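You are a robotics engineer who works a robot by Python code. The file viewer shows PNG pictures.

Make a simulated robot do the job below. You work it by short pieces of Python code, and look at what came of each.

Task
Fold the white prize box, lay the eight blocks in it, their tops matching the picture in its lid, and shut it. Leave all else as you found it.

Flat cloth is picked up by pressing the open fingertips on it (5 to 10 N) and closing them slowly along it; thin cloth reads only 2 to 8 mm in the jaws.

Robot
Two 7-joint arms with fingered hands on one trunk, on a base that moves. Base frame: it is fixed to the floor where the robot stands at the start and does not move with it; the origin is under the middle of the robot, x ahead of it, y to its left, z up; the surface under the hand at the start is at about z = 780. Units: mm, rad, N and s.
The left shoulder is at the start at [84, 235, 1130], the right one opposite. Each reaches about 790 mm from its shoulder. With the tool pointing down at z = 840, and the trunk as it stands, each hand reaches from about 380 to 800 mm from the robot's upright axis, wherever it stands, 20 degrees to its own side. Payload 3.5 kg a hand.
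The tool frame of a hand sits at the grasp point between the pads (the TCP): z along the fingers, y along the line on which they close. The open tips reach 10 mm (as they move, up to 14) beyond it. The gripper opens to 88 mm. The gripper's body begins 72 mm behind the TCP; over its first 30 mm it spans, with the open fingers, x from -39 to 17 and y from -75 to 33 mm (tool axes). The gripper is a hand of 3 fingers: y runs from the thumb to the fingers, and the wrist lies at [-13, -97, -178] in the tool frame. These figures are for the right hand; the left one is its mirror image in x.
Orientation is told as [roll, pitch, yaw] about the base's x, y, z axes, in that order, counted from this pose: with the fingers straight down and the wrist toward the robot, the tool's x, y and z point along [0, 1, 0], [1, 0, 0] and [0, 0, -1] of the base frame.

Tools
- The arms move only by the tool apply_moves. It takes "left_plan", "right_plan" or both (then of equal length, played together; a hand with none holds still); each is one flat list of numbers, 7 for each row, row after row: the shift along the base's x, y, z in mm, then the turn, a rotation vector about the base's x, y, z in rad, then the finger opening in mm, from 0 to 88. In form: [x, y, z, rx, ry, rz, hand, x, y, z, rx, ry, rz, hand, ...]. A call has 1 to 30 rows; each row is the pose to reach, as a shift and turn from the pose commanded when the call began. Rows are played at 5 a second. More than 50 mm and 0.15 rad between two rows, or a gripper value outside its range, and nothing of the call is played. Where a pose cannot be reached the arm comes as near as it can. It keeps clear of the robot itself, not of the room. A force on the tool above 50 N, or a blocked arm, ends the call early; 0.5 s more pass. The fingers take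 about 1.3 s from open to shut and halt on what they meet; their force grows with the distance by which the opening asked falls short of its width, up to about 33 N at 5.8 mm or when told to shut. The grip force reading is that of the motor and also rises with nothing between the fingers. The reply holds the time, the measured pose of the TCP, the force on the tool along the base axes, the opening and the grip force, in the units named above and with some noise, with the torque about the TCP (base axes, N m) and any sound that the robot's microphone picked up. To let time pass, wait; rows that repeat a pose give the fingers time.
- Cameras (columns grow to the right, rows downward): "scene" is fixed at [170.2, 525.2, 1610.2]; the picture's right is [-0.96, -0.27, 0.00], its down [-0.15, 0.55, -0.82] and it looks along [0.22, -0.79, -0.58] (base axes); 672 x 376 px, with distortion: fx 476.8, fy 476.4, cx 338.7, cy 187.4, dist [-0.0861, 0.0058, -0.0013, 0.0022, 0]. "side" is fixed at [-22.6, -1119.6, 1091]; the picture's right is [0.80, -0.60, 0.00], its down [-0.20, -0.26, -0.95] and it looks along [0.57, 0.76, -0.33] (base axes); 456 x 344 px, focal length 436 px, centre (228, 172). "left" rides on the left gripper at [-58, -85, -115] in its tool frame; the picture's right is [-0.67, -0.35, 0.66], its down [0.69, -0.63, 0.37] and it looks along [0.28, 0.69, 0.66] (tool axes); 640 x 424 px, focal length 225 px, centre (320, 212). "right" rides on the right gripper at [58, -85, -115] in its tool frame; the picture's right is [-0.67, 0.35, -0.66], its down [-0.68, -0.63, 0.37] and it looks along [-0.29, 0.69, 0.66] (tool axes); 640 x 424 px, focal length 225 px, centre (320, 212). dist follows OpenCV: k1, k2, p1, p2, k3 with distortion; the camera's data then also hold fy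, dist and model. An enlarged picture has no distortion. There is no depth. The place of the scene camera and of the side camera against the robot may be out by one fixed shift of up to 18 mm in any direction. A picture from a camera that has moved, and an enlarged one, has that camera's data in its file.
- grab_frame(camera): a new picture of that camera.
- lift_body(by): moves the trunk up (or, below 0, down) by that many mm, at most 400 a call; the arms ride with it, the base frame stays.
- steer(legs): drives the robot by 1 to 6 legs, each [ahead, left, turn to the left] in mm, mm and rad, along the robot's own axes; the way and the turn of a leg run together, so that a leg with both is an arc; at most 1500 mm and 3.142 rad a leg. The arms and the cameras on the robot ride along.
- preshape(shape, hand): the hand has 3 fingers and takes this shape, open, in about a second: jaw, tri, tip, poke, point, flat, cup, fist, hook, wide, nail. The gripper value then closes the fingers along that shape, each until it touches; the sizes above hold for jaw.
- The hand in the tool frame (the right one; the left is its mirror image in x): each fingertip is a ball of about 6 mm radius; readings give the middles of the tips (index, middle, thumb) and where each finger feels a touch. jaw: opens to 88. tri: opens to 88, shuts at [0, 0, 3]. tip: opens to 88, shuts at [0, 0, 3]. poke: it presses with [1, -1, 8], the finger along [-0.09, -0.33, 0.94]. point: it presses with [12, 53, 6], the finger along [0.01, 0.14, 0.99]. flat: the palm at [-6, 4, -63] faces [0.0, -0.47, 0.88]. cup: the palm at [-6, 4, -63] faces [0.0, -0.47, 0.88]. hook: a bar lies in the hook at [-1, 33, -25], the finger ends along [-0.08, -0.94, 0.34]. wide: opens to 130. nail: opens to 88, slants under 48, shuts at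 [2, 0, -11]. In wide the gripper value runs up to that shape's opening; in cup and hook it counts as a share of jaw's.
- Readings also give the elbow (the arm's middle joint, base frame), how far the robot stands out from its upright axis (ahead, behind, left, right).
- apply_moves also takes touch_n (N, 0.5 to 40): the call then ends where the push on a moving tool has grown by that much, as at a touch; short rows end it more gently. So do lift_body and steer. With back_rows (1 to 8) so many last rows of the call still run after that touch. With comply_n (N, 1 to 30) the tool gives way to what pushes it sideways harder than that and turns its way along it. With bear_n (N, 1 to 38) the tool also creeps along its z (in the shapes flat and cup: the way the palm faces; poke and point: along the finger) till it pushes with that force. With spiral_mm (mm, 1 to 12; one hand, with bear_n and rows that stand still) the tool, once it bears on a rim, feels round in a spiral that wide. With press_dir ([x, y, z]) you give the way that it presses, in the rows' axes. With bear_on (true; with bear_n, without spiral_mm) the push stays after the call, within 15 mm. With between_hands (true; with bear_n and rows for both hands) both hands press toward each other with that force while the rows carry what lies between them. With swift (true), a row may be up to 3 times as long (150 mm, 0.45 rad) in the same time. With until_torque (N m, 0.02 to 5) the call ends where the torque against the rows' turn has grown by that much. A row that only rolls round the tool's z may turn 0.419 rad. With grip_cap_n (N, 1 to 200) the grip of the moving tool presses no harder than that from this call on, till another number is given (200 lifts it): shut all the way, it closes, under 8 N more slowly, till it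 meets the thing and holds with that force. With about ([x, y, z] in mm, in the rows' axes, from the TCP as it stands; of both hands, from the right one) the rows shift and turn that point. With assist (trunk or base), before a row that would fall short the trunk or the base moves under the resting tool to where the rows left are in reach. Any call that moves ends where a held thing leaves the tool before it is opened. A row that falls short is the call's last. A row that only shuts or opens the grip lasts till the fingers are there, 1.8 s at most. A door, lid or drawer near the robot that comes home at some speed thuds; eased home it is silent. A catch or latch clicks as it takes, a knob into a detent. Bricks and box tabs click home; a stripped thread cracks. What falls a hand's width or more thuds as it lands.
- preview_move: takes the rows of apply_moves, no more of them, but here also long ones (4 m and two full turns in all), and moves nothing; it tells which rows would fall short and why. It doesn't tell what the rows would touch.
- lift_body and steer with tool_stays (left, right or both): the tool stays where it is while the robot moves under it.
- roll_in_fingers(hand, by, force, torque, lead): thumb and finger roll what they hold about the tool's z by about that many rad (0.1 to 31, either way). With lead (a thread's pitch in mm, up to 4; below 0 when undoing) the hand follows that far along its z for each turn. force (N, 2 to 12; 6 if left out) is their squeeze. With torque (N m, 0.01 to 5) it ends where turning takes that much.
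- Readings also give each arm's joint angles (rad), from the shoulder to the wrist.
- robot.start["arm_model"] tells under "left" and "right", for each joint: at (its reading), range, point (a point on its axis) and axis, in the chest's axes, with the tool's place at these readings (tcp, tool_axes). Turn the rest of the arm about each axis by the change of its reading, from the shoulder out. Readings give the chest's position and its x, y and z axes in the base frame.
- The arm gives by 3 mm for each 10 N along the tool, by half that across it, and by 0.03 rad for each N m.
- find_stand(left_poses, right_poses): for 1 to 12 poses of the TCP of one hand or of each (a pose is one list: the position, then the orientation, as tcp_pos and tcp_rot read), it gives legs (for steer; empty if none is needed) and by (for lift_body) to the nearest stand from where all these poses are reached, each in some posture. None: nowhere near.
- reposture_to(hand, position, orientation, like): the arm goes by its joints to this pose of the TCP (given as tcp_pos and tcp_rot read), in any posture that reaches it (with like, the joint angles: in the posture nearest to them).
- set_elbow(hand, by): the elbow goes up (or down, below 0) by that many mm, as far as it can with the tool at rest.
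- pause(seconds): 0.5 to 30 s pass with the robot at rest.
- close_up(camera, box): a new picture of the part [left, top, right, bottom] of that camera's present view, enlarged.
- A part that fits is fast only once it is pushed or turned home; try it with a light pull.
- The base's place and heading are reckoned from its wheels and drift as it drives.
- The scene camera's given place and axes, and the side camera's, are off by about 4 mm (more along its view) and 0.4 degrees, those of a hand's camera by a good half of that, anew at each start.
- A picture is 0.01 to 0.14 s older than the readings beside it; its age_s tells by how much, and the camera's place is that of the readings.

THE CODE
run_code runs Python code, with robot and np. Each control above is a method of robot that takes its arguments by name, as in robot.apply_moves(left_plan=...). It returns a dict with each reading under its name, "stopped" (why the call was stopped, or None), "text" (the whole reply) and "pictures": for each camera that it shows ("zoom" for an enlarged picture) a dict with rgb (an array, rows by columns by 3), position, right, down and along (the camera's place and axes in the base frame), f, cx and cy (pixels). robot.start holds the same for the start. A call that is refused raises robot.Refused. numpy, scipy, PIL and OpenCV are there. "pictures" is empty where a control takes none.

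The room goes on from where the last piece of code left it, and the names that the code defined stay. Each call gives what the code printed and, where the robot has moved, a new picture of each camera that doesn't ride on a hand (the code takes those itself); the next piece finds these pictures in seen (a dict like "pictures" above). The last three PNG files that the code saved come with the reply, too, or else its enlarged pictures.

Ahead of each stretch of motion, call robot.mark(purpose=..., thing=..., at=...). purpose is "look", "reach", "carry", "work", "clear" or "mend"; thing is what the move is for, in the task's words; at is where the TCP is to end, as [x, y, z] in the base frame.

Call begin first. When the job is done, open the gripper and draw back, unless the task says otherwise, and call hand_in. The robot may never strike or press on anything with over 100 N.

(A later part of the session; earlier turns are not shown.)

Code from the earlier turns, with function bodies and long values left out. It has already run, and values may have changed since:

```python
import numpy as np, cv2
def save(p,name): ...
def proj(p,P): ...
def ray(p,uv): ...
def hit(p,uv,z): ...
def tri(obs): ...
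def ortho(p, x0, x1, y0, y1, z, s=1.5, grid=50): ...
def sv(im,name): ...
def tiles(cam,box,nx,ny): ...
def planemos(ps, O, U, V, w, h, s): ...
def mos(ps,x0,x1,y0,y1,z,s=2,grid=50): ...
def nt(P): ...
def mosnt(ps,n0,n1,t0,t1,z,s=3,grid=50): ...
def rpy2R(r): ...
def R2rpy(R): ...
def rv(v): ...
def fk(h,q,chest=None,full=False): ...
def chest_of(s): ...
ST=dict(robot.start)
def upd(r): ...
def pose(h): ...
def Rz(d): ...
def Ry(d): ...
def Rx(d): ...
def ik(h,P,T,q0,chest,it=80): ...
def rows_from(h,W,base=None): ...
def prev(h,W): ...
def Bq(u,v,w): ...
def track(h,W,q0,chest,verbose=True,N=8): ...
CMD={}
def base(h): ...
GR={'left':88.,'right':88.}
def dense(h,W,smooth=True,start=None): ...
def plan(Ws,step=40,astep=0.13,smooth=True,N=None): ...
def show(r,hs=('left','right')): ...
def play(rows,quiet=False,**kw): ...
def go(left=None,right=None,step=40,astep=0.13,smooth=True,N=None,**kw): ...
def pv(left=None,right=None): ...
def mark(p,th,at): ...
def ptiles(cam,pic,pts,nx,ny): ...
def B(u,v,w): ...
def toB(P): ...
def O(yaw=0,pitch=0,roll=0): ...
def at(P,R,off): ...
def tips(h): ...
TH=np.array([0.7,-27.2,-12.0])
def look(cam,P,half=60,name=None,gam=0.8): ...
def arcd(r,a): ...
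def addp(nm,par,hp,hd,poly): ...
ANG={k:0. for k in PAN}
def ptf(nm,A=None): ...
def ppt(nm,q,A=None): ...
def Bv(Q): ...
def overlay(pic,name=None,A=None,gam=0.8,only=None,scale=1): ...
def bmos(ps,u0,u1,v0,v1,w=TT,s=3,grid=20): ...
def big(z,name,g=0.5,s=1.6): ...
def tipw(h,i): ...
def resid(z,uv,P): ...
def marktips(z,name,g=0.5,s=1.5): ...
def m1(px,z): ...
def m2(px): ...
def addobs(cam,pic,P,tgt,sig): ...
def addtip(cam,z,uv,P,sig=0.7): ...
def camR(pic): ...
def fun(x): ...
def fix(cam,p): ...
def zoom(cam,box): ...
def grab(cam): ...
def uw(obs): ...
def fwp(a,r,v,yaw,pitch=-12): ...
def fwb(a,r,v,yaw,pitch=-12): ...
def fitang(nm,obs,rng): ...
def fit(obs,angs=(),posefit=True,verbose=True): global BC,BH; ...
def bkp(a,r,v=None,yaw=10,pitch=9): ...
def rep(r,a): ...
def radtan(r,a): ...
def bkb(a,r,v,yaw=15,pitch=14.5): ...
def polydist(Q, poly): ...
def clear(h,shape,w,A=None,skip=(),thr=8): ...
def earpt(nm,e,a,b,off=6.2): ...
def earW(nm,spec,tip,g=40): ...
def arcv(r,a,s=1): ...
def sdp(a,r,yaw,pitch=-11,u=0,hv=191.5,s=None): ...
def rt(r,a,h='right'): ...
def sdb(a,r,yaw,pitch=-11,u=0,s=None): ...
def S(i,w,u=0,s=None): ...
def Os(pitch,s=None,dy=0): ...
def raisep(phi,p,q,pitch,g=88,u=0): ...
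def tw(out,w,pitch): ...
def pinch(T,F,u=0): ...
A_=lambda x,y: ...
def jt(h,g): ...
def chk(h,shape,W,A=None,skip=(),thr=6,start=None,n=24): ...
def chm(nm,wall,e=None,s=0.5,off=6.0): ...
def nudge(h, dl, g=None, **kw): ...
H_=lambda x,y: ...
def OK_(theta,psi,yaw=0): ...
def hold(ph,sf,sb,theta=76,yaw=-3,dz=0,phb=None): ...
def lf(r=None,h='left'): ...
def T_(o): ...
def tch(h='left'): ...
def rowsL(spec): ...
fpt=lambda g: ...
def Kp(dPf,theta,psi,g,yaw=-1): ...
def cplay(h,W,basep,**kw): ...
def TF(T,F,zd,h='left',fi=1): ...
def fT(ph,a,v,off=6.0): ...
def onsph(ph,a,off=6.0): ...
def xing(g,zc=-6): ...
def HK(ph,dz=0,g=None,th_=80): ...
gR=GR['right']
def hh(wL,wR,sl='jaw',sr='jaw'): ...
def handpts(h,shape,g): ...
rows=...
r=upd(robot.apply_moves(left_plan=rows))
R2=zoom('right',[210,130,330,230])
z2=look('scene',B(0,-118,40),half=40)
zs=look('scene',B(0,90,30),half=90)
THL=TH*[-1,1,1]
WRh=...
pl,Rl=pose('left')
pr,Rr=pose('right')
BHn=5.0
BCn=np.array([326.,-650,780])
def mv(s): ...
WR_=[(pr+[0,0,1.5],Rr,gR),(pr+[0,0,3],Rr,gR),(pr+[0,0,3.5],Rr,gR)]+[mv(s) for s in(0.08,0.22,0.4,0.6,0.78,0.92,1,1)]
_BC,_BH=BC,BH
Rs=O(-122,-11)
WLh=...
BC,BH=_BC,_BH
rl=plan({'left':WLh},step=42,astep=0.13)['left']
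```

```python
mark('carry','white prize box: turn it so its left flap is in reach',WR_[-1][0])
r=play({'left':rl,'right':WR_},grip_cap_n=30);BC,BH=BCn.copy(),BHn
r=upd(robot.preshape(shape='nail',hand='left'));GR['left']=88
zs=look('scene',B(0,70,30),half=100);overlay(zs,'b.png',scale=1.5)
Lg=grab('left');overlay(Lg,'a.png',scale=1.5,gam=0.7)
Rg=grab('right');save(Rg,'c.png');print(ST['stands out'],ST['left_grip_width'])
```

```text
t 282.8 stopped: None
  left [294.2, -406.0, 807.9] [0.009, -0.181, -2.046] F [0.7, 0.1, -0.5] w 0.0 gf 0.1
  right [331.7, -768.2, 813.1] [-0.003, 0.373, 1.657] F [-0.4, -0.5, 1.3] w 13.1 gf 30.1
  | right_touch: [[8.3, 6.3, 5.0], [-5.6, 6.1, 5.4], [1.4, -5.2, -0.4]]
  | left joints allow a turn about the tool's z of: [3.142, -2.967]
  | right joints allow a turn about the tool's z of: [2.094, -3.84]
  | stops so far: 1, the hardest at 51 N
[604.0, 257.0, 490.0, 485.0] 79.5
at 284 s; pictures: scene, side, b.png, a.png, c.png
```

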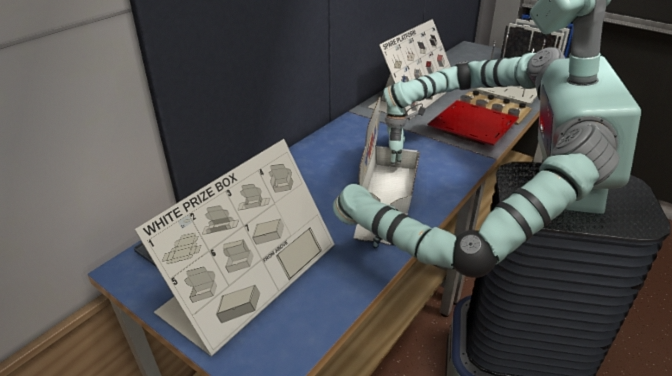

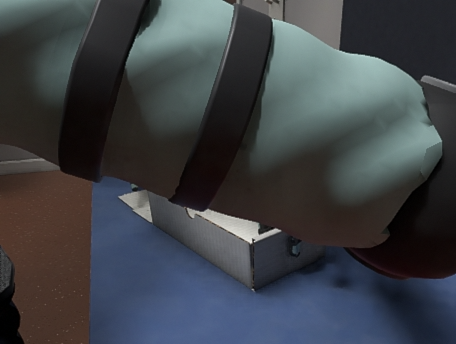

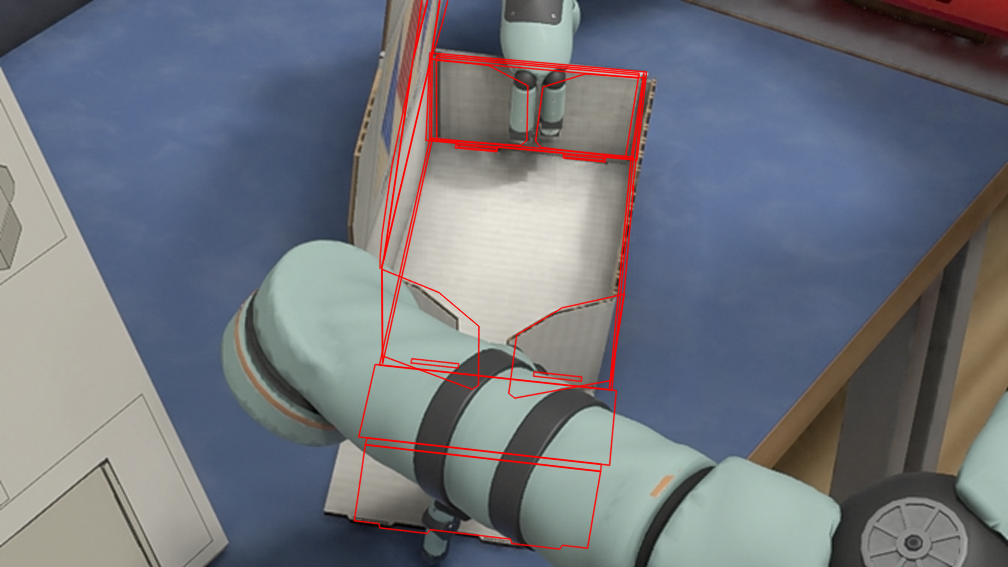

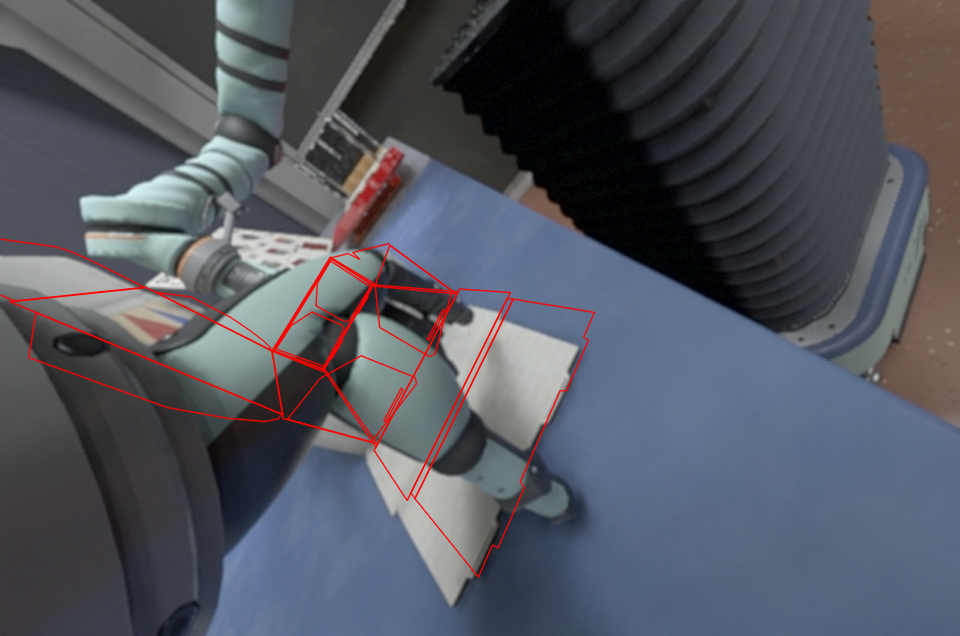

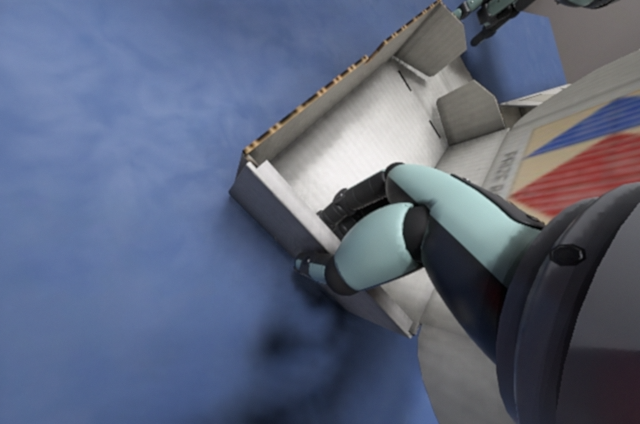

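```python
obs=[(zs,'inL',(61,257.8),A_(326,512)),(Lg,'inL',(61,257.8),A_(453,604)),(Lg,'inL',(-61,257.8),A_(578,346)),(zs,'ridR',(-64,-195,0),A_(642,76)),(zs,'ridR',(64,-195,0),A_(441,53)),(zs,'front',(-132.5,-119.5,1.4),A_(654,80)),(zs,'front',(-132.5,119.5,1.4),A_(618,297)),(Rg,'base',(35,116),(434,129)),(Rg,'base',(-35,116),(405,81))]
fit(obs,angs=('front',))
CMD.clear();GR['left']=80;GR['right']=gR
Rs=O(-122,-11)
pr,Rr=pose('right')
WRh=[(pr+[0,0,4],Rr,34),(B(-3,-116,56),O(90,8),44),(B(-4,-113,92),O(86,-4),50),(B(-10,-62,92),O(80,-4),50),(B(-10,-28,48),O(76,-2),50),(B(-10,-28,20),O(76,0),50)]
print(chk('right','jaw',WRh,start=(pr,Rr,14),n=40,thr=5))
mark('reach','floor of the box: hold it down',WRh[-1][0])
rr=plan({'right':WRh[1:]},step=30,astep=0.12)['right'];rr=[WRh[0],WRh[0]]+[(P,R,max(g,36)) for P,R,g in rr]
rl=plan({'left':[(at(B(0,270,16),Rs,THL),Rs,40)]},N=len(rr))['left']
r=play({'left':rl,'right':rr})
print(tips('right').round(1),tips('left').round(1))
```

```text
[ 330.9 -651.3  780. ] 2.15 {'front': np.float64(83.3)} res [1.8 2.4 1.5 1.  1.4 2.7 1.4 2.1 3.8]
{'feR/th0': (4, 0), 'feR/th1': (5, 0), 'outR/th0': (-1, 0), 'outR/th1': (-4, 0), 'ridR/th1': (-2, 0), 'inR/th1': (3, 0), 'inR/ix0': (3, 0), 'inR/md0': (3, 0), 'wingR/wrist': (3, 0)}
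t 287.2 stopped: None
  left [307.1, -408.6, 789.5] [0.0, -0.185, -2.09] F [-0.3, -0.4, -0.5] w 40.3 gf 0.0
  right [323.3, -682.6, 799.9] [0.003, 0.01, 1.363] F [1.1, 0.2, 0.2] w 48.2 gf 0.2
  | left joints allow a turn about the tool's z of: [2.967, -3.142]
  | right joints allow a turn about the tool's z of: [2.443, -4.014]
  | stops so far: 1, the hardest at 51 N
[[ -6.3   0.8  16.5]
 [  6.9  -3.2  16.3]
 [-16.4 -62.2  18.2]] [[-2.790e+01  2.243e+02  2.550e+01]
 [-2.800e+00  2.479e+02  4.710e+01]
 [ 1.000e-01  2.668e+02  1.710e+01]]
at 287 s; pictures: scene, side
```

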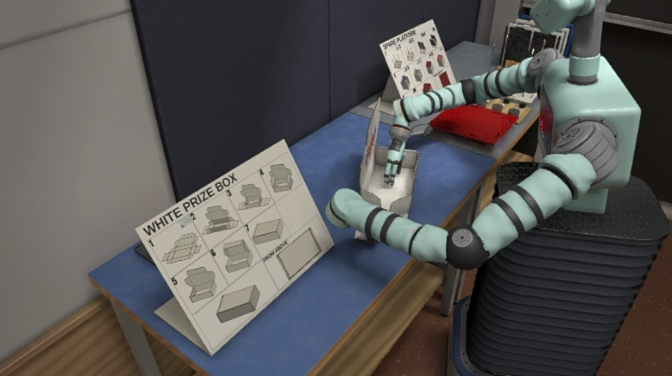

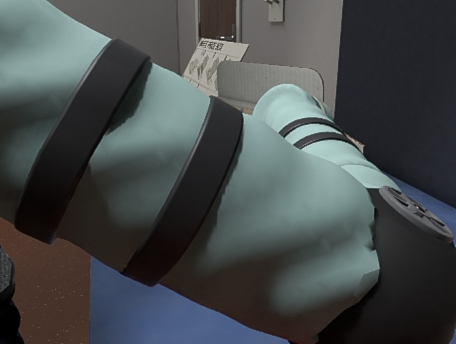

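```python
mark('work','floor of the box: hold it down',B(-10,-28,13))
r=go(right=[(B(-10,-28,13),O(76,0),50)],step=4,quiet=True)
r=upd(robot.apply_moves(right_plan=[0,0,0,0,0,0,50]*4,bear_n=22,bear_on=True));CMD.pop('right',None);show(r)
Lg=look('left',B(0,250,3),110);overlay(Lg,'a.png',scale=1.5,gam=0.7,only=['inL','outL','ridL'])
Rg=grab('right');overlay(Rg,'c.png',scale=1.5)
zs=look('scene',B(0,70,30),half=100);overlay(zs,'b.png',scale=1.5)
```

```text
t 289.2 stopped: None
  left [304.9, -408.7, 789.8] [0.002, -0.185, -2.09] F [0.2, -0.4, 0.1] w 40.3 gf 0.1
  right [322.3, -680.8, 792.1] [0.002, -0.002, 1.362] F [-0.4, -2.1, 23.0] w 48.7 gf 0.1
  | left_mean force: [-0.02, 0.05, -0.04]
  | right_mean force: [-0.24, -1.24, 17.95]
  | right_touch: [[8.5, 31.8, 8.1], [-7.5, 28.6, 8.4], [2.9, -36.2, 8.7]]
  | right joints allow a turn about the tool's z of: [2.443, -4.014]
  | stops so far: 1, the hardest at 51 N
at 289 s; pictures: scene, side, a.png, c.png, b.png
```

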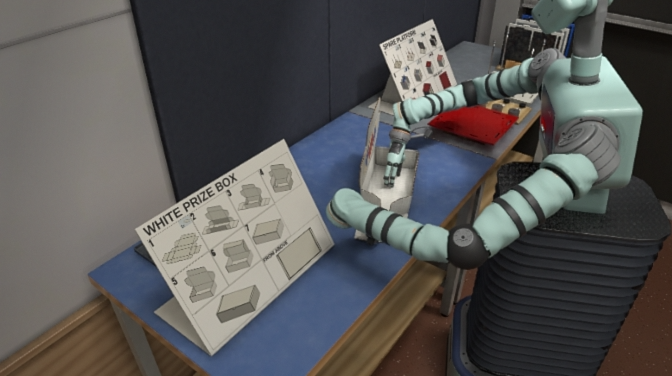

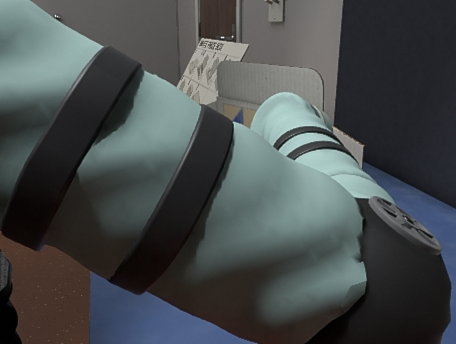

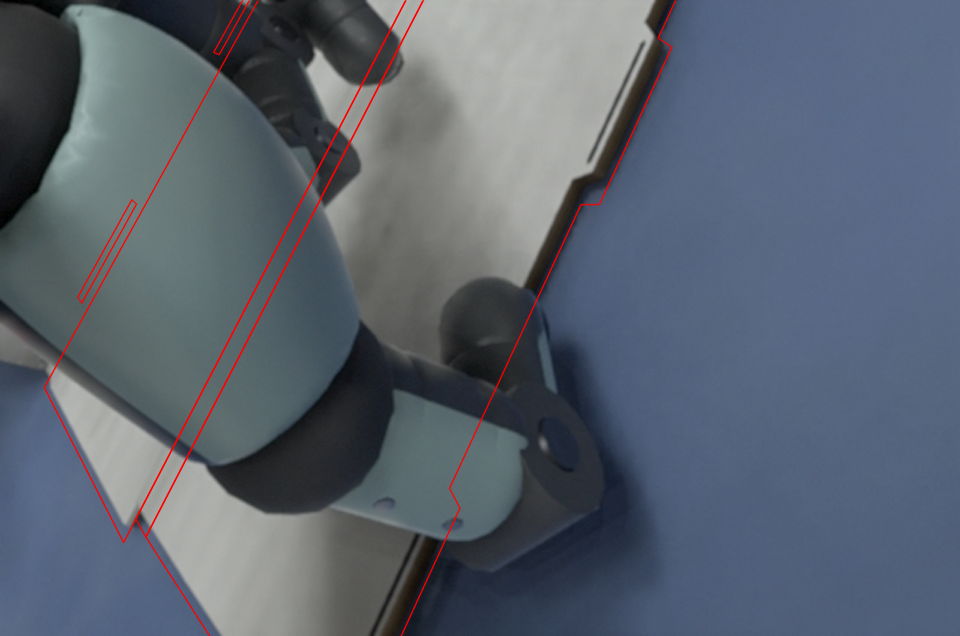

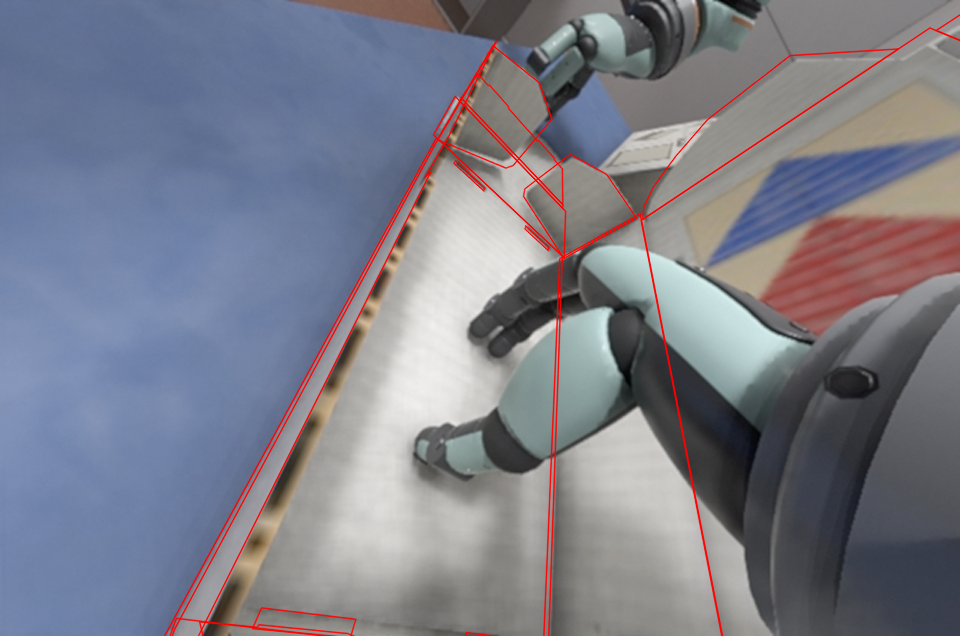

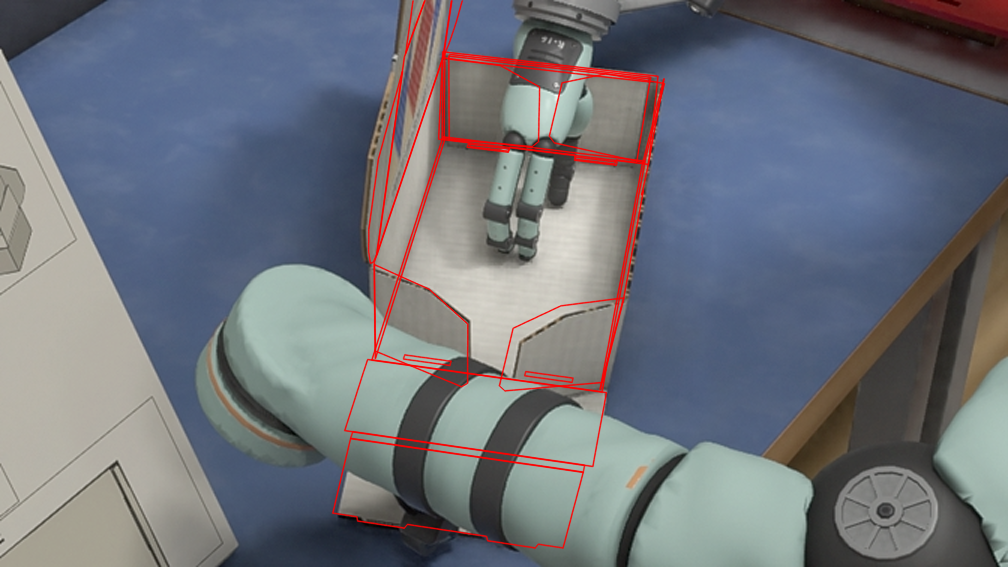

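```python
mark('work','left side flap of the box',at(B(0,258,28),Rs,THL))
r=go(left=[(at(B(0,270.5,3),Rs,THL),Rs,40)],step=2,touch_n=2.5,quiet=True);print(tips('left')[2],r['left_ft_force'],r['stopped'])
e_=Rz(BH)@np.array([0,-1.,0])
p0,_=pose('left')
r=play({'left':[(p0+e_*k+[0,0,-0.8],Rs,40) for k in (3,5.5,7,8,9,10,11,12,13,14)]},touch_n=8);print(tips('left').round(1))
look('left',tipw('left',2),45,'a.png');
```

```text
[ -1.6 267.4   7.9] [0.0, 0.3, 0.0] stopped in row 7 (left hand): the force on the tool changed by as much as was asked; the commanded pose now lies on the row's line, as far along as the tool got
t 293.2 stopped: stopped in row 8 (left hand): the force on the tool changed by as much as was asked; the commanded pose now lies on the row's line, as far along as the tool got
  left [305.7, -415.1, 781.1] [-0.001, -0.187, -2.086] F [-1.2, 4.2, 2.6] w 40.8 gf 0.1
  | left_touch: [-, -, [2.3, -26.7, -5.5]]
  | right_touch: [[7.6, 33.7, 10.3], [-7.9, 29.8, 10.0], [2.7, -34.9, 9.9]]
  | left joints allow a turn about the tool's z of: [2.967, -3.142]
  | stops so far: 1, the hardest at 51 N
  | stopped in row 8 (left hand): the force on the tool changed by as much as was asked; the commanded pose now lies on the row's line, as far along as the tool got
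[[-29.5 217.8  17.2]
 [ -4.3 241.5  38.7]
 [ -2.  262.3   7.5]]
at 293 s; pictures: scene, side, a.png
```

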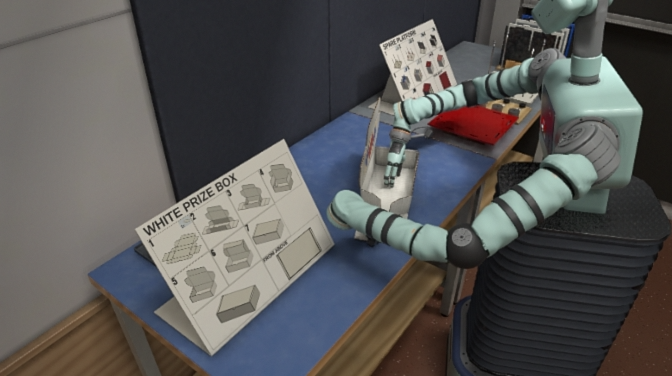

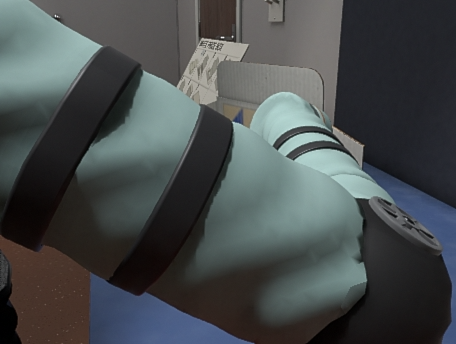

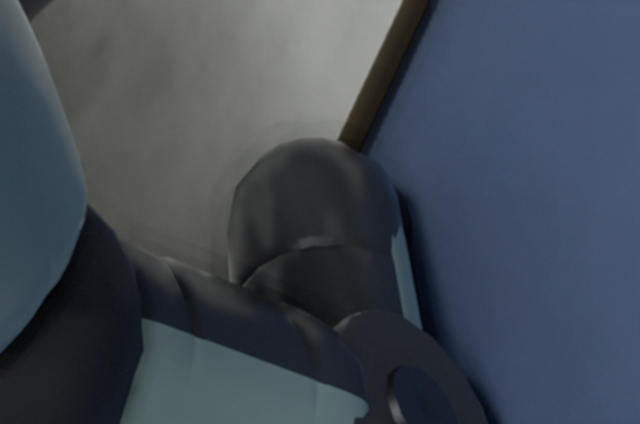

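```python
p0,_=pose('left')
W=[(p0+arcv(65.5,a,-1)+e_*e,Rs,40) for a,e in[(.5,1.3),(3,1.8),(6,2.2),(10,2.5),(15,2.7),(20,2.9)]]
r=play({'left':W+[W[-1]]*2});print(tips('left').round(1),rt(r,20,'left'))
look('left',tipw('left',2),110,'b.png');look('scene',B(0,220,20),56,'c.png');
```

```text
t 295.3 stopped: None
  left [305.1, -420.3, 801.9] [-0.002, -0.198, -2.093] F [0.7, 9.1, 2.5] w 40.8 gf 0.1
  | left_mean force: [1.61, 9.0, 1.83]
  | left_touch: [-, -, [1.3, -22.6, -8.4]]
  | right_mean force: [-0.71, -4.89, 21.58]
  | right_touch: [[9.0, 33.0, 10.0], [-7.6, 32.1, 10.1], [2.9, -36.3, 8.7]]
  | left joints allow a turn about the tool's z of: [2.967, -2.967]
  | stops so far: 1, the hardest at 51 N
[[-30.3 212.9  38.3]
 [ -4.9 236.6  59.3]
 [ -1.8 255.9  28. ]] (np.float64(9.375508248063408), np.float64(0.7519615022225699), np.float64(1.0413447986475017))
at 295 s; pictures: scene, side, b.png, c.png
```

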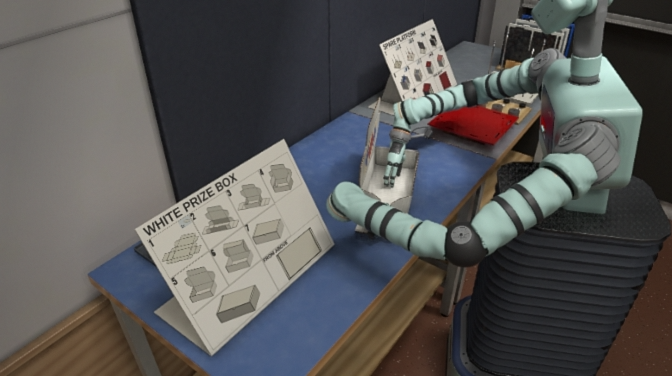

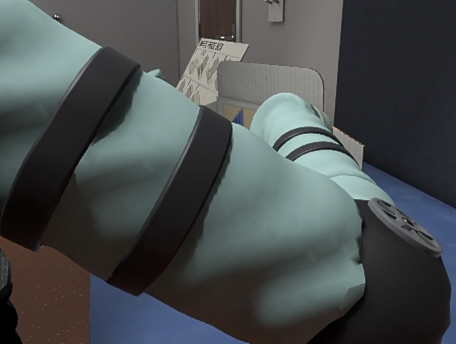

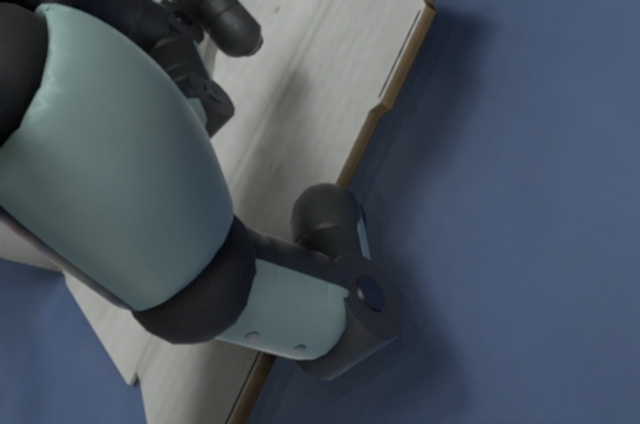

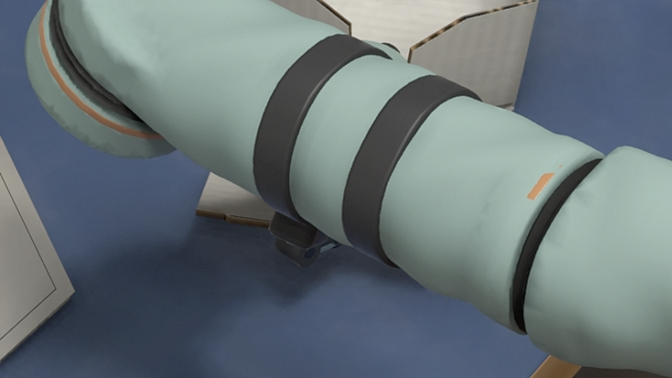

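```python
pc,Rc_=base('left');c0=Rz(BH).T@(pc+Rc_@THL-BC)
rc=np.hypot(c0[1]-4.5-191.5,c0[2]-7.5);ac=np.degrees(np.arctan2(c0[2]-7.5,c0[1]-196));print(c0.round(1),rc,ac)
mark('work','left side flap of the box',sdp(70,rc,-115)[0])
rad=9.3;yc=-122
for an,yn,tg in ((36,-122,9),(52,-121,8),(70,-116,6)):
    rn=rc+np.clip((rad-tg)/3.5,-1.5,0.8)
    r=play({'left':[sdp(ac+(an-ac)*s,rc+(rn-rc)*s,yc+(yn-yc)*s,u=c0[0]) for s in(.33,.67,1)]},quiet=True);ac,rc,yc=an,rn,yn
    rad,tan,lat=rt(r,ac,'left');print(ac,round(rc,1),'rad %.1f tan %.1f lat %.1f'%(rad,tan,lat),r.get('left_touch'),r['stopped'])
    if np.hypot(rad,tan)<0.9 or r['stopped']: break
look('left',tipw('left',2),130,'b.png');look('right',B(0,180,40),110,'a.png')
ANG.update(feL=55,beL=66,front=84,back=87)
SP=[(80,66,-111,-11),(89,61,-104,-11),(99,57,-97,-12),(112,55,-92,-14),(126,54,-90,-18),(140,54,-90,-23),(150,54,-90,-27),(155,54,-90,-29)]
W=[sdb(*k_) for k_ in SP]
for k_,w in zip(SP,W):
    e=float(np.interp(k_[0],[120,155],[0,1]));print(k_[0],toB(w[0]+w[1]@THL).round(),clear('left','nail',w,dict(ANG,ridL=k_[0]*.15,inL=k_[0]*.85,feL=55+e*23,beL=66+e*12)),hh(w,(*pose('right'),50),'nail'))
```

```text
[ -1.6 255.1  30.1] 63.27213336913051 20.919646197069294
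36 63.4 rad 7.6 tan 2.0 lat 2.7 [None, None, [0.2, -23.0, -6.9]] None
52 63.2 rad 8.1 tan 2.6 lat 3.0 [None, None, [-1.2, -24.1, -6.8]] None
70 63.8 rad 1.7 tan 2.0 lat -1.6 [None, None, [0.2, -22.0, -9.6]] None
80 [  0. 210.  68.] {'inL/th0': -2} (123, 'ix0', 'ix1')
89 [  0. 200.  65.] {'inL/th0': -4} (108, 'ix0', 'ix1')
99 [  0. 190.  62.] {'inL/th0': -3} (96, 'ix0', 'ix1')
112 [  0. 178.  58.] {'inL/th0': -3} (84, 'ix0', 'ix2')
126 [ -0. 166.  52.] {'inL/th0': -2} (74, 'ix0', 'ix2')
140 [ -0. 155.  44.] {'inL/th0': -2} (65, 'ix0', 'ix2')
150 [ -0. 148.  37.] {'beL/md0': 5, 'beL/md1': 5, 'inL/th0': -1, 'inL/th1': 5} (61, 'ix0', 'ix2')
155 [  0. 146.  34.] {'beL/th0': 8, 'beL/md0': 3, 'beL/md1': 3, 'inL/th0': -1, 'inL/th1': 3} (59, 'ix0', 'ix2')
at 299 s; pictures: scene, side, b.png, a.png
```

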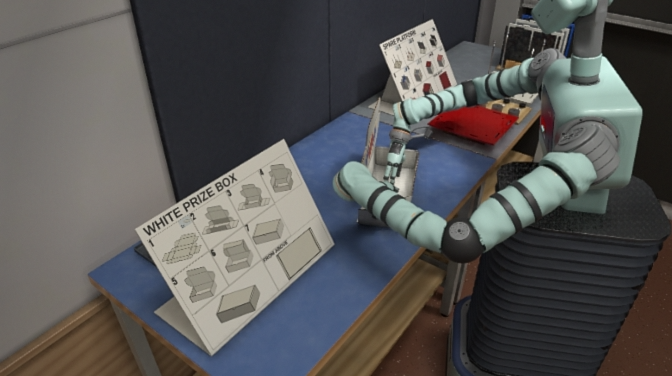

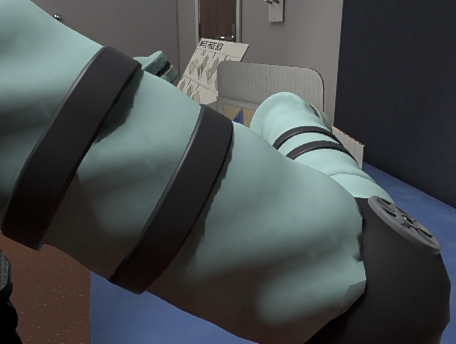

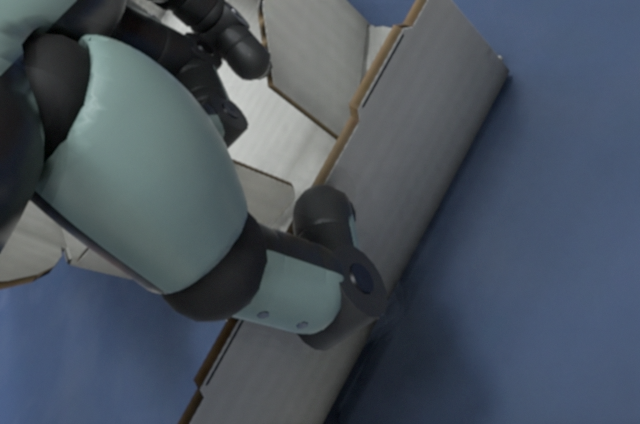

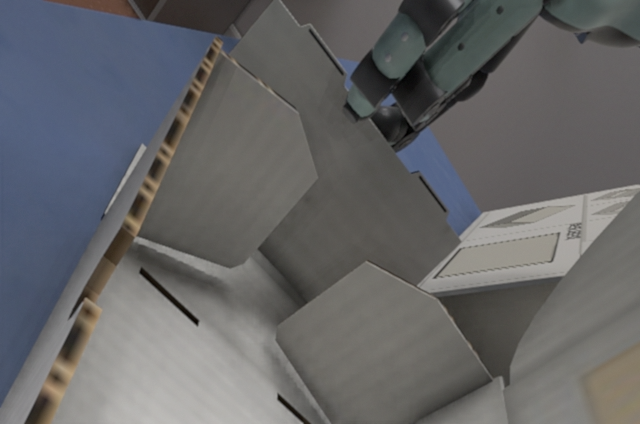

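```python
W=[sdb(*k_,u=-3) for k_ in SP[:-1]]+[sdb(152,54,-90,-28,u=-3)]
mark('work','left side flap of the box',W[-1][0])
r=play({'left':W+[W[-1]]});print(rt(r,152,'left'))
look('right',B(0,150,40),110,'a.png')
Wb=[sdb(*k_,u=-3) for k_ in[(140,53,-90,-24),(126,53,-90,-19),(112,54,-90,-15),(98,56,-90,-12),(86,58,-90,-10)]]
Wb+=[(B(-3,196,66),O(-90,-6),44)]
mark('clear','left side flap of the box',Wb[-1][0])
r=go(left=Wb,step=13)
ANG.update(ridL=12,inL=70,outL=1,feL=68,beL=68)
Lg=grab('left');overlay(Lg,'b.png',scale=1.5);zs=look('scene',B(0,170,30),60);overlay(zs,'c.png',scale=1.5);print(tips('left').round(1))
```

```text
t 300.7 stopped: None
  left [324.1, -534.4, 816.1] [0.001, -0.495, -1.538] F [-0.6, 1.0, 1.3] w 40.9 gf 0.0
  | left_touch: [-, -, [-0.7, -26.0, -5.7]]
  | right_touch: [[8.5, 29.3, 8.9], [-7.7, 31.2, 9.8], [2.7, -33.7, 9.6]]
  | left joints allow a turn about the tool's z of: [3.316, -2.793]
  | stops so far: 1, the hardest at 51 N
(np.float64(-0.2919119764971849), np.float64(1.6275534170142478), np.float64(-0.5620118083659388))
t 303.2 stopped: None
  left [321.1, -456.1, 844.4] [-0.002, -0.11, -1.535] F [-1.1, 0.2, 0.6] w 44.3 gf 0.1
  | right_touch: [[7.6, 29.7, 9.1], [-7.2, 31.1, 9.4], [2.2, -33.3, 8.5]]
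  | left joints allow a turn about the tool's z of: [3.665, -2.269]
  | stops so far: 1, the hardest at 51 N
[[ -3.6 167.8  77.9]
 [  5.4 202.7 102.6]
 [ -3.6 224.8  73.2]]
at 303 s; pictures: scene, side, a.png, b.png, c.png
```

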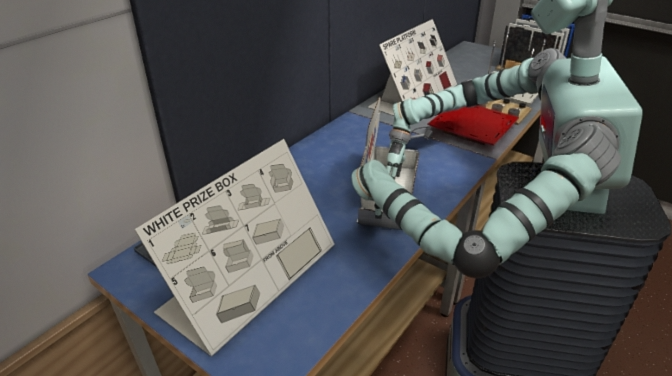

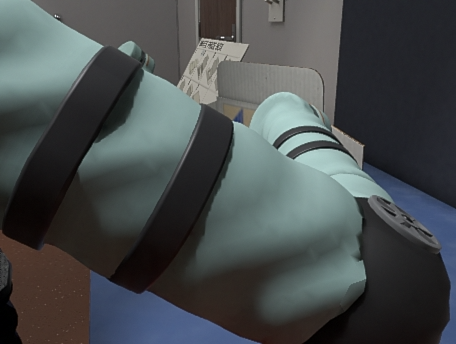

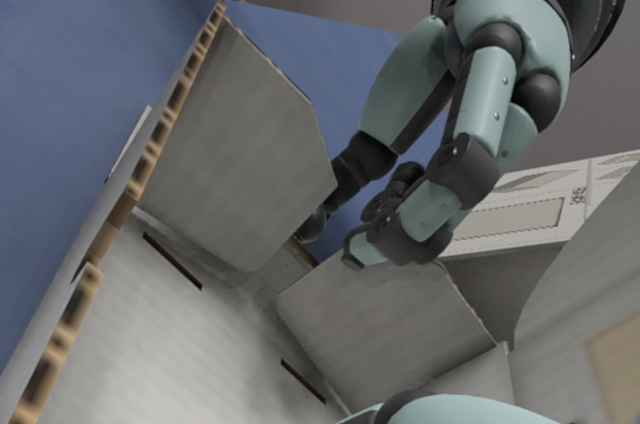

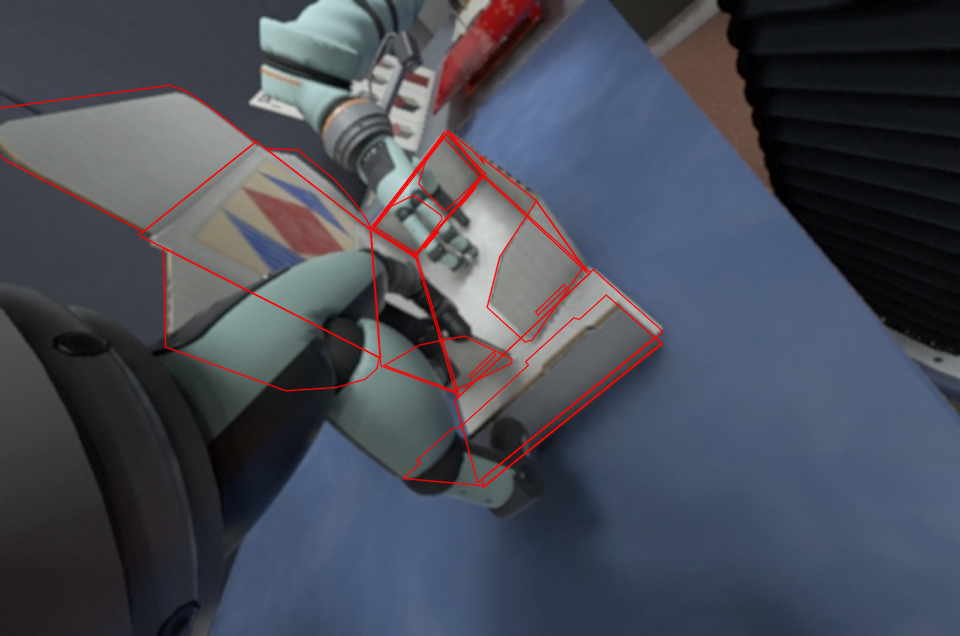

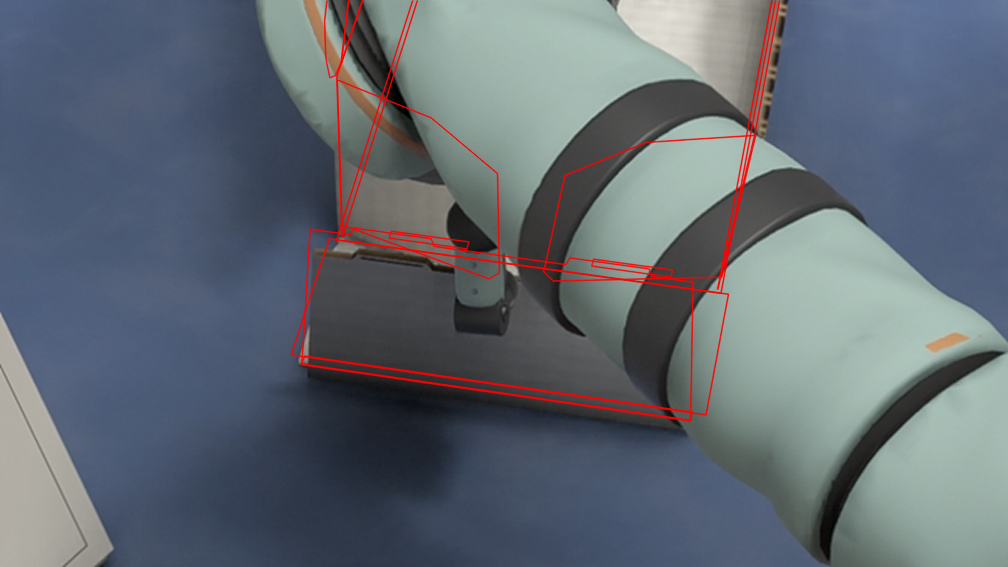

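```python
import inspect
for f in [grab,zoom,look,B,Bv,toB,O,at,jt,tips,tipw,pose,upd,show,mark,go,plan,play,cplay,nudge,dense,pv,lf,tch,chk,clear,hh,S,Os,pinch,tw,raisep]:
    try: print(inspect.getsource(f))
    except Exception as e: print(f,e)
```

```text
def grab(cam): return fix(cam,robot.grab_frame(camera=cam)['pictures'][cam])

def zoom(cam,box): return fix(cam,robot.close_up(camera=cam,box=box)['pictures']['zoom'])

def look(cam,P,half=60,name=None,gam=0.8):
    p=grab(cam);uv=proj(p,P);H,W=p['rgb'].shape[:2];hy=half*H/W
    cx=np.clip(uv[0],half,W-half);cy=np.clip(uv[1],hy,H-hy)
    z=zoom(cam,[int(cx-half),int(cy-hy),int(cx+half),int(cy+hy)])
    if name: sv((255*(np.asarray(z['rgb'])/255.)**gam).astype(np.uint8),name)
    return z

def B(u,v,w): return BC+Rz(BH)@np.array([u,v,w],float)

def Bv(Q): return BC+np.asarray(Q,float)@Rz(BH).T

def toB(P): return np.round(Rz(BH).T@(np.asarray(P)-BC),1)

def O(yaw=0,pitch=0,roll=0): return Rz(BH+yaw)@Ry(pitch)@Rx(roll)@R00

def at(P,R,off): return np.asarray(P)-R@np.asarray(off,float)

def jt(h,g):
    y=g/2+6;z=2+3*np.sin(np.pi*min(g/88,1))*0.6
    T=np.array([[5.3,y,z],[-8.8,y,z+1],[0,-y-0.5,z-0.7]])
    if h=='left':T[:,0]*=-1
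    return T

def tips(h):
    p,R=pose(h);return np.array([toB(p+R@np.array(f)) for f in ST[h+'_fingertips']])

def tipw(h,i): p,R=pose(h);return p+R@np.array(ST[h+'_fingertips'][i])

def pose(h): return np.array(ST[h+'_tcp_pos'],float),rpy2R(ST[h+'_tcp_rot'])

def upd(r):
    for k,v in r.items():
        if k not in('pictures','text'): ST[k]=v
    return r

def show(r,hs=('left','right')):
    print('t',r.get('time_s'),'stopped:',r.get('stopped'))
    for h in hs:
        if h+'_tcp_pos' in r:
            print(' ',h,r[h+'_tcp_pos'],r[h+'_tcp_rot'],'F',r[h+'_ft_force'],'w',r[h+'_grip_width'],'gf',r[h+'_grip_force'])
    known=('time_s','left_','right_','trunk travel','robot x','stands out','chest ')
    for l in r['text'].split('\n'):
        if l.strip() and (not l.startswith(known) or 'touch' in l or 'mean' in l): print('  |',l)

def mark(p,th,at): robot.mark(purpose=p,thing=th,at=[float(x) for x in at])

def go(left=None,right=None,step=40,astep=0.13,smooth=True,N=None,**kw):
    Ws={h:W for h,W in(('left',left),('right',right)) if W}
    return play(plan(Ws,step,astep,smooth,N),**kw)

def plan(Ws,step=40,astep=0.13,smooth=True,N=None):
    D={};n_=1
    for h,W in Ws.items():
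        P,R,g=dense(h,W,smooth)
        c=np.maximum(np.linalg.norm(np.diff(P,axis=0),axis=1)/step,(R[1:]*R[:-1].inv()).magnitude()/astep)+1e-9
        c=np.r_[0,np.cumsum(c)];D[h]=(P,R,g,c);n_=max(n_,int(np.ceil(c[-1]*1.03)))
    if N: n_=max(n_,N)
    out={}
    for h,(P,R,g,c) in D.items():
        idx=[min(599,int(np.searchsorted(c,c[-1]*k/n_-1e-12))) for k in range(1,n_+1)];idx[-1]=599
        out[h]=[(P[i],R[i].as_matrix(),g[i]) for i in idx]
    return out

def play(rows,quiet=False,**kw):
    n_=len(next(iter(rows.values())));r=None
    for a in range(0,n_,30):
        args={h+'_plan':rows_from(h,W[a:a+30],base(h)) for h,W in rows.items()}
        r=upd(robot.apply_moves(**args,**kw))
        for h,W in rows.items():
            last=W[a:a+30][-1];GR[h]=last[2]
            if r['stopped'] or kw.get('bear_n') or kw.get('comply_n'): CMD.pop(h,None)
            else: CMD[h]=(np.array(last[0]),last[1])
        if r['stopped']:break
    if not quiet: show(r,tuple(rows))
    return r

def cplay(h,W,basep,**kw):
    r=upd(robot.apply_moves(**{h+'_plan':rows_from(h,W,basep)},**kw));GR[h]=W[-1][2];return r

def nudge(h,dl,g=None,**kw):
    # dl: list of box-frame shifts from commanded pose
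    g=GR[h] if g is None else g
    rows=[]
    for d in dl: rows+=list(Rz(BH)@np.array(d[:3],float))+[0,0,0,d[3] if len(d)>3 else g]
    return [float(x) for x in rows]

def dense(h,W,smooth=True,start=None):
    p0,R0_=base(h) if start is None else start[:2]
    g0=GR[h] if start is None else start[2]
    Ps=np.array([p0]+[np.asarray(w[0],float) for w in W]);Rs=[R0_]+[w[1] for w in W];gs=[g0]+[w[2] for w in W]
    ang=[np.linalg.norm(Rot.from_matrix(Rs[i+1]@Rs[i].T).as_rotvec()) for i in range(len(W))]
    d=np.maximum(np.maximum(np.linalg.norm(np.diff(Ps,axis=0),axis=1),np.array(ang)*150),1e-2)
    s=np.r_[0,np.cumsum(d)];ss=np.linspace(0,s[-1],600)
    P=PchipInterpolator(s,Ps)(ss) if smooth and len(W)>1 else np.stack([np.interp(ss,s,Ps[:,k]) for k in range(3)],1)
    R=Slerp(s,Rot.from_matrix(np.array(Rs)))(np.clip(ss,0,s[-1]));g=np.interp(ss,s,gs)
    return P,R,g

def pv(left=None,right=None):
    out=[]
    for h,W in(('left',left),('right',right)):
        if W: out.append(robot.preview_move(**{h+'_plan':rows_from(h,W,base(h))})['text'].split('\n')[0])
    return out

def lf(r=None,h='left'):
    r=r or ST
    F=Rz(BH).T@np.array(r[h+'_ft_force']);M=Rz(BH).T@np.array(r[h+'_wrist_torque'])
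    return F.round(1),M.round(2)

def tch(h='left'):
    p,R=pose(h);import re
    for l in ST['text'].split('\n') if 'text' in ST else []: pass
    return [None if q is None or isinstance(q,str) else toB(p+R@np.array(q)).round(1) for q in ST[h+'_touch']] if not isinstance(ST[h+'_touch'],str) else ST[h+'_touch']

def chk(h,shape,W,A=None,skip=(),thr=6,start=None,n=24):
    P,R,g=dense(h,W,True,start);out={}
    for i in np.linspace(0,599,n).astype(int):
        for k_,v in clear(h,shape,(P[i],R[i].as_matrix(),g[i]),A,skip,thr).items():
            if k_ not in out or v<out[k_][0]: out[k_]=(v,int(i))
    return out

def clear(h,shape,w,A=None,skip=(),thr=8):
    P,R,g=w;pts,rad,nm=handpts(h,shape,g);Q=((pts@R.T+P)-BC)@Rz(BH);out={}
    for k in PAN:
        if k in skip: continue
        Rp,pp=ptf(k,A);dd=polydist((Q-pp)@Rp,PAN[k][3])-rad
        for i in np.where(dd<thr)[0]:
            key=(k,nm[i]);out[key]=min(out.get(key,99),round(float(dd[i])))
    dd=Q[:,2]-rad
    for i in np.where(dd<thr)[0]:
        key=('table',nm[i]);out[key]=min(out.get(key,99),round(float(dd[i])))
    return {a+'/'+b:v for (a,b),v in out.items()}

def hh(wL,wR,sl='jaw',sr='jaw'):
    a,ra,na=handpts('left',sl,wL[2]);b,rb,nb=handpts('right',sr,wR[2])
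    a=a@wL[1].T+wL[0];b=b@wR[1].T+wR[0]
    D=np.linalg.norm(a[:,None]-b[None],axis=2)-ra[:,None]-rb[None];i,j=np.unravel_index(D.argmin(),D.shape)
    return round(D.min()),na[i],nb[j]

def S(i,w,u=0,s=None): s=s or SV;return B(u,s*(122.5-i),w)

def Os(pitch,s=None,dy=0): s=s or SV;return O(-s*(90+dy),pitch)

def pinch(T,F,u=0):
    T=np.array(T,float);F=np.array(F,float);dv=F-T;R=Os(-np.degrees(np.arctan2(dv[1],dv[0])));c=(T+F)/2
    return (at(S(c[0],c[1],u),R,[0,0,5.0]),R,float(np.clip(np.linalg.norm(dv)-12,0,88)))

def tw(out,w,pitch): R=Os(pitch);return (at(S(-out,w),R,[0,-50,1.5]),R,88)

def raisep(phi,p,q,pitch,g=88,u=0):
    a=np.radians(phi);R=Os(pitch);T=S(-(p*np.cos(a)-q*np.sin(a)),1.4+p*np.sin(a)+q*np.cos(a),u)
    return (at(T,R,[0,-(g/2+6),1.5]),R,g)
at 303 s; pictures: none, as the robot has not moved
```

```python
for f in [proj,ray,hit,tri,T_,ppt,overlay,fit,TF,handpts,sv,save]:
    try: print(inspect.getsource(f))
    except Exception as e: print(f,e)
pL=grab('left');pS=look('scene',B(0,60,30),70,'s1');pR=grab('right')
sv(pL['rgb'],'L1');sv(pR['rgb'],'R1')
```

```text
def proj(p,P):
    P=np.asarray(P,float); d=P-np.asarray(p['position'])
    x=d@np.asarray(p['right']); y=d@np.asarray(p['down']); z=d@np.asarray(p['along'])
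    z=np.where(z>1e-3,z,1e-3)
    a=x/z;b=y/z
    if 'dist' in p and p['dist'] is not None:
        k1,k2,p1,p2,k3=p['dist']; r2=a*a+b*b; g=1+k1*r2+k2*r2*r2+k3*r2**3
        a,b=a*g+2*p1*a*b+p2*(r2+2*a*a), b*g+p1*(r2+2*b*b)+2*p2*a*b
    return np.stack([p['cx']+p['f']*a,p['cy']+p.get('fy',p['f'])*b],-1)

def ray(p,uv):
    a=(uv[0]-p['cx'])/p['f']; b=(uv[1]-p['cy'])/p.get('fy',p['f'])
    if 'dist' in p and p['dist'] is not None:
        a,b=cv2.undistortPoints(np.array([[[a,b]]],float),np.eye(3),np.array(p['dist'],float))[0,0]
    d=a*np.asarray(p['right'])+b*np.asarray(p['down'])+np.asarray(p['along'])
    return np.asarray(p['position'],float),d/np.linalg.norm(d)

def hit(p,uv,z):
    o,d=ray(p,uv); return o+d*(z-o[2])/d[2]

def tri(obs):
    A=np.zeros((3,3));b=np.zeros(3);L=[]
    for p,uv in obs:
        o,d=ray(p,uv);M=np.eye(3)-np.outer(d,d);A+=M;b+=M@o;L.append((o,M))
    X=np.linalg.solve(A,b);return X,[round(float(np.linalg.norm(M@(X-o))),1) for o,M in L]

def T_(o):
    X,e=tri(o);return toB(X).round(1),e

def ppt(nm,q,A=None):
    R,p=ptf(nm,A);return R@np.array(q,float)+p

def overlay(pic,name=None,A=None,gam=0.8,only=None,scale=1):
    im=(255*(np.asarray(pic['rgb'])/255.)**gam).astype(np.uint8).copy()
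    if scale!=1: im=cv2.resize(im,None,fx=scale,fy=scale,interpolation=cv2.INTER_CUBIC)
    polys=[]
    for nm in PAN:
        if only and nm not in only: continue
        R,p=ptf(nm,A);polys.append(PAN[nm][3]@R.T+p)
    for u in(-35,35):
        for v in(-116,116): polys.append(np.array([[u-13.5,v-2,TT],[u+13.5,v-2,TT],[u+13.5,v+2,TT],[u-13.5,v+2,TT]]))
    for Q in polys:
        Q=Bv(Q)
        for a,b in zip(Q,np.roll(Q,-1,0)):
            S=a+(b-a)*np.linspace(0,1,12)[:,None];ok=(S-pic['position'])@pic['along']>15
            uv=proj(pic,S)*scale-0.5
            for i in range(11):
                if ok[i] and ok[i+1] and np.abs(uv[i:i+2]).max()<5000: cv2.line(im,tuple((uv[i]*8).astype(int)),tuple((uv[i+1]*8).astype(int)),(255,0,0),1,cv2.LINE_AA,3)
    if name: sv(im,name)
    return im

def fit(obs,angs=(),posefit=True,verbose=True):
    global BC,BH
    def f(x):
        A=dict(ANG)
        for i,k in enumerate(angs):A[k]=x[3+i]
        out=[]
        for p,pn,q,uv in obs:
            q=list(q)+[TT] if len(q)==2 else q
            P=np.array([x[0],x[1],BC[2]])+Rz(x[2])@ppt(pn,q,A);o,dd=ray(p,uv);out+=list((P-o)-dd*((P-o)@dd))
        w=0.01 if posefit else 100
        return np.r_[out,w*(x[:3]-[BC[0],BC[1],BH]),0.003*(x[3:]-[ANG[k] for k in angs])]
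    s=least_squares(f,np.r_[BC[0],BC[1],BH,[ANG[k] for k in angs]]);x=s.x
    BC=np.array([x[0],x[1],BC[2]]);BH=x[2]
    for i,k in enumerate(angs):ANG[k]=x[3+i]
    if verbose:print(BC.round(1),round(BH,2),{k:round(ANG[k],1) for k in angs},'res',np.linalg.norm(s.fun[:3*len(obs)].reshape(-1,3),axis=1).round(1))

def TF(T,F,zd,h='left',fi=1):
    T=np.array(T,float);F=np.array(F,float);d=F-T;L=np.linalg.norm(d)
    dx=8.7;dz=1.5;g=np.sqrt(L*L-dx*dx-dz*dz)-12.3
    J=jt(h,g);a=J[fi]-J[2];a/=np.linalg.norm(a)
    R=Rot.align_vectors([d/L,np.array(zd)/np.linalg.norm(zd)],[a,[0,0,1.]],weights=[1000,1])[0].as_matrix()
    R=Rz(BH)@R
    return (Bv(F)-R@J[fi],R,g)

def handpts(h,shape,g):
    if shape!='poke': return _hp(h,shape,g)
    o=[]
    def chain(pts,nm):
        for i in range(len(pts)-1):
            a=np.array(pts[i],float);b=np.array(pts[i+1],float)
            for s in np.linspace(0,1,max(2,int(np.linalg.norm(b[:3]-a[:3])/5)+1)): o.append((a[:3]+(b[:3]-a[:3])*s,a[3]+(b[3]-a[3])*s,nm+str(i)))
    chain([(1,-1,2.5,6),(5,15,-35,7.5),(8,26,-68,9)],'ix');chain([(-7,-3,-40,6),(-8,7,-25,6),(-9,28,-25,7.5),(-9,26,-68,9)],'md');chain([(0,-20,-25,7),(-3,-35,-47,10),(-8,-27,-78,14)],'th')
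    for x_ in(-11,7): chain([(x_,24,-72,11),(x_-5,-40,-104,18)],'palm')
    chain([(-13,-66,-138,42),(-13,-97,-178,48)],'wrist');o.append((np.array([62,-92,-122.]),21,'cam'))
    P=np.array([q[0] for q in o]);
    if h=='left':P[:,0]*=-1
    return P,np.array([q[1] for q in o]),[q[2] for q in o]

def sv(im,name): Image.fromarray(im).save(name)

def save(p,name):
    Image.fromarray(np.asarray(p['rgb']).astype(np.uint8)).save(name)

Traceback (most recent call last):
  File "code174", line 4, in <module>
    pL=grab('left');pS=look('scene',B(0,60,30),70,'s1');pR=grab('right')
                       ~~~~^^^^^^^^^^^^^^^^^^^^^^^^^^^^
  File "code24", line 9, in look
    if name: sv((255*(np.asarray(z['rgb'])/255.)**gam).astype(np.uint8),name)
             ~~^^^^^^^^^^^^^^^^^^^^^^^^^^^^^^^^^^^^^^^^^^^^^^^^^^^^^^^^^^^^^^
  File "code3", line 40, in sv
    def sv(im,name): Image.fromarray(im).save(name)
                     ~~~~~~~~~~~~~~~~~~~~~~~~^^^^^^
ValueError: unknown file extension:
at 303 s; pictures: 883_zoom.png
```

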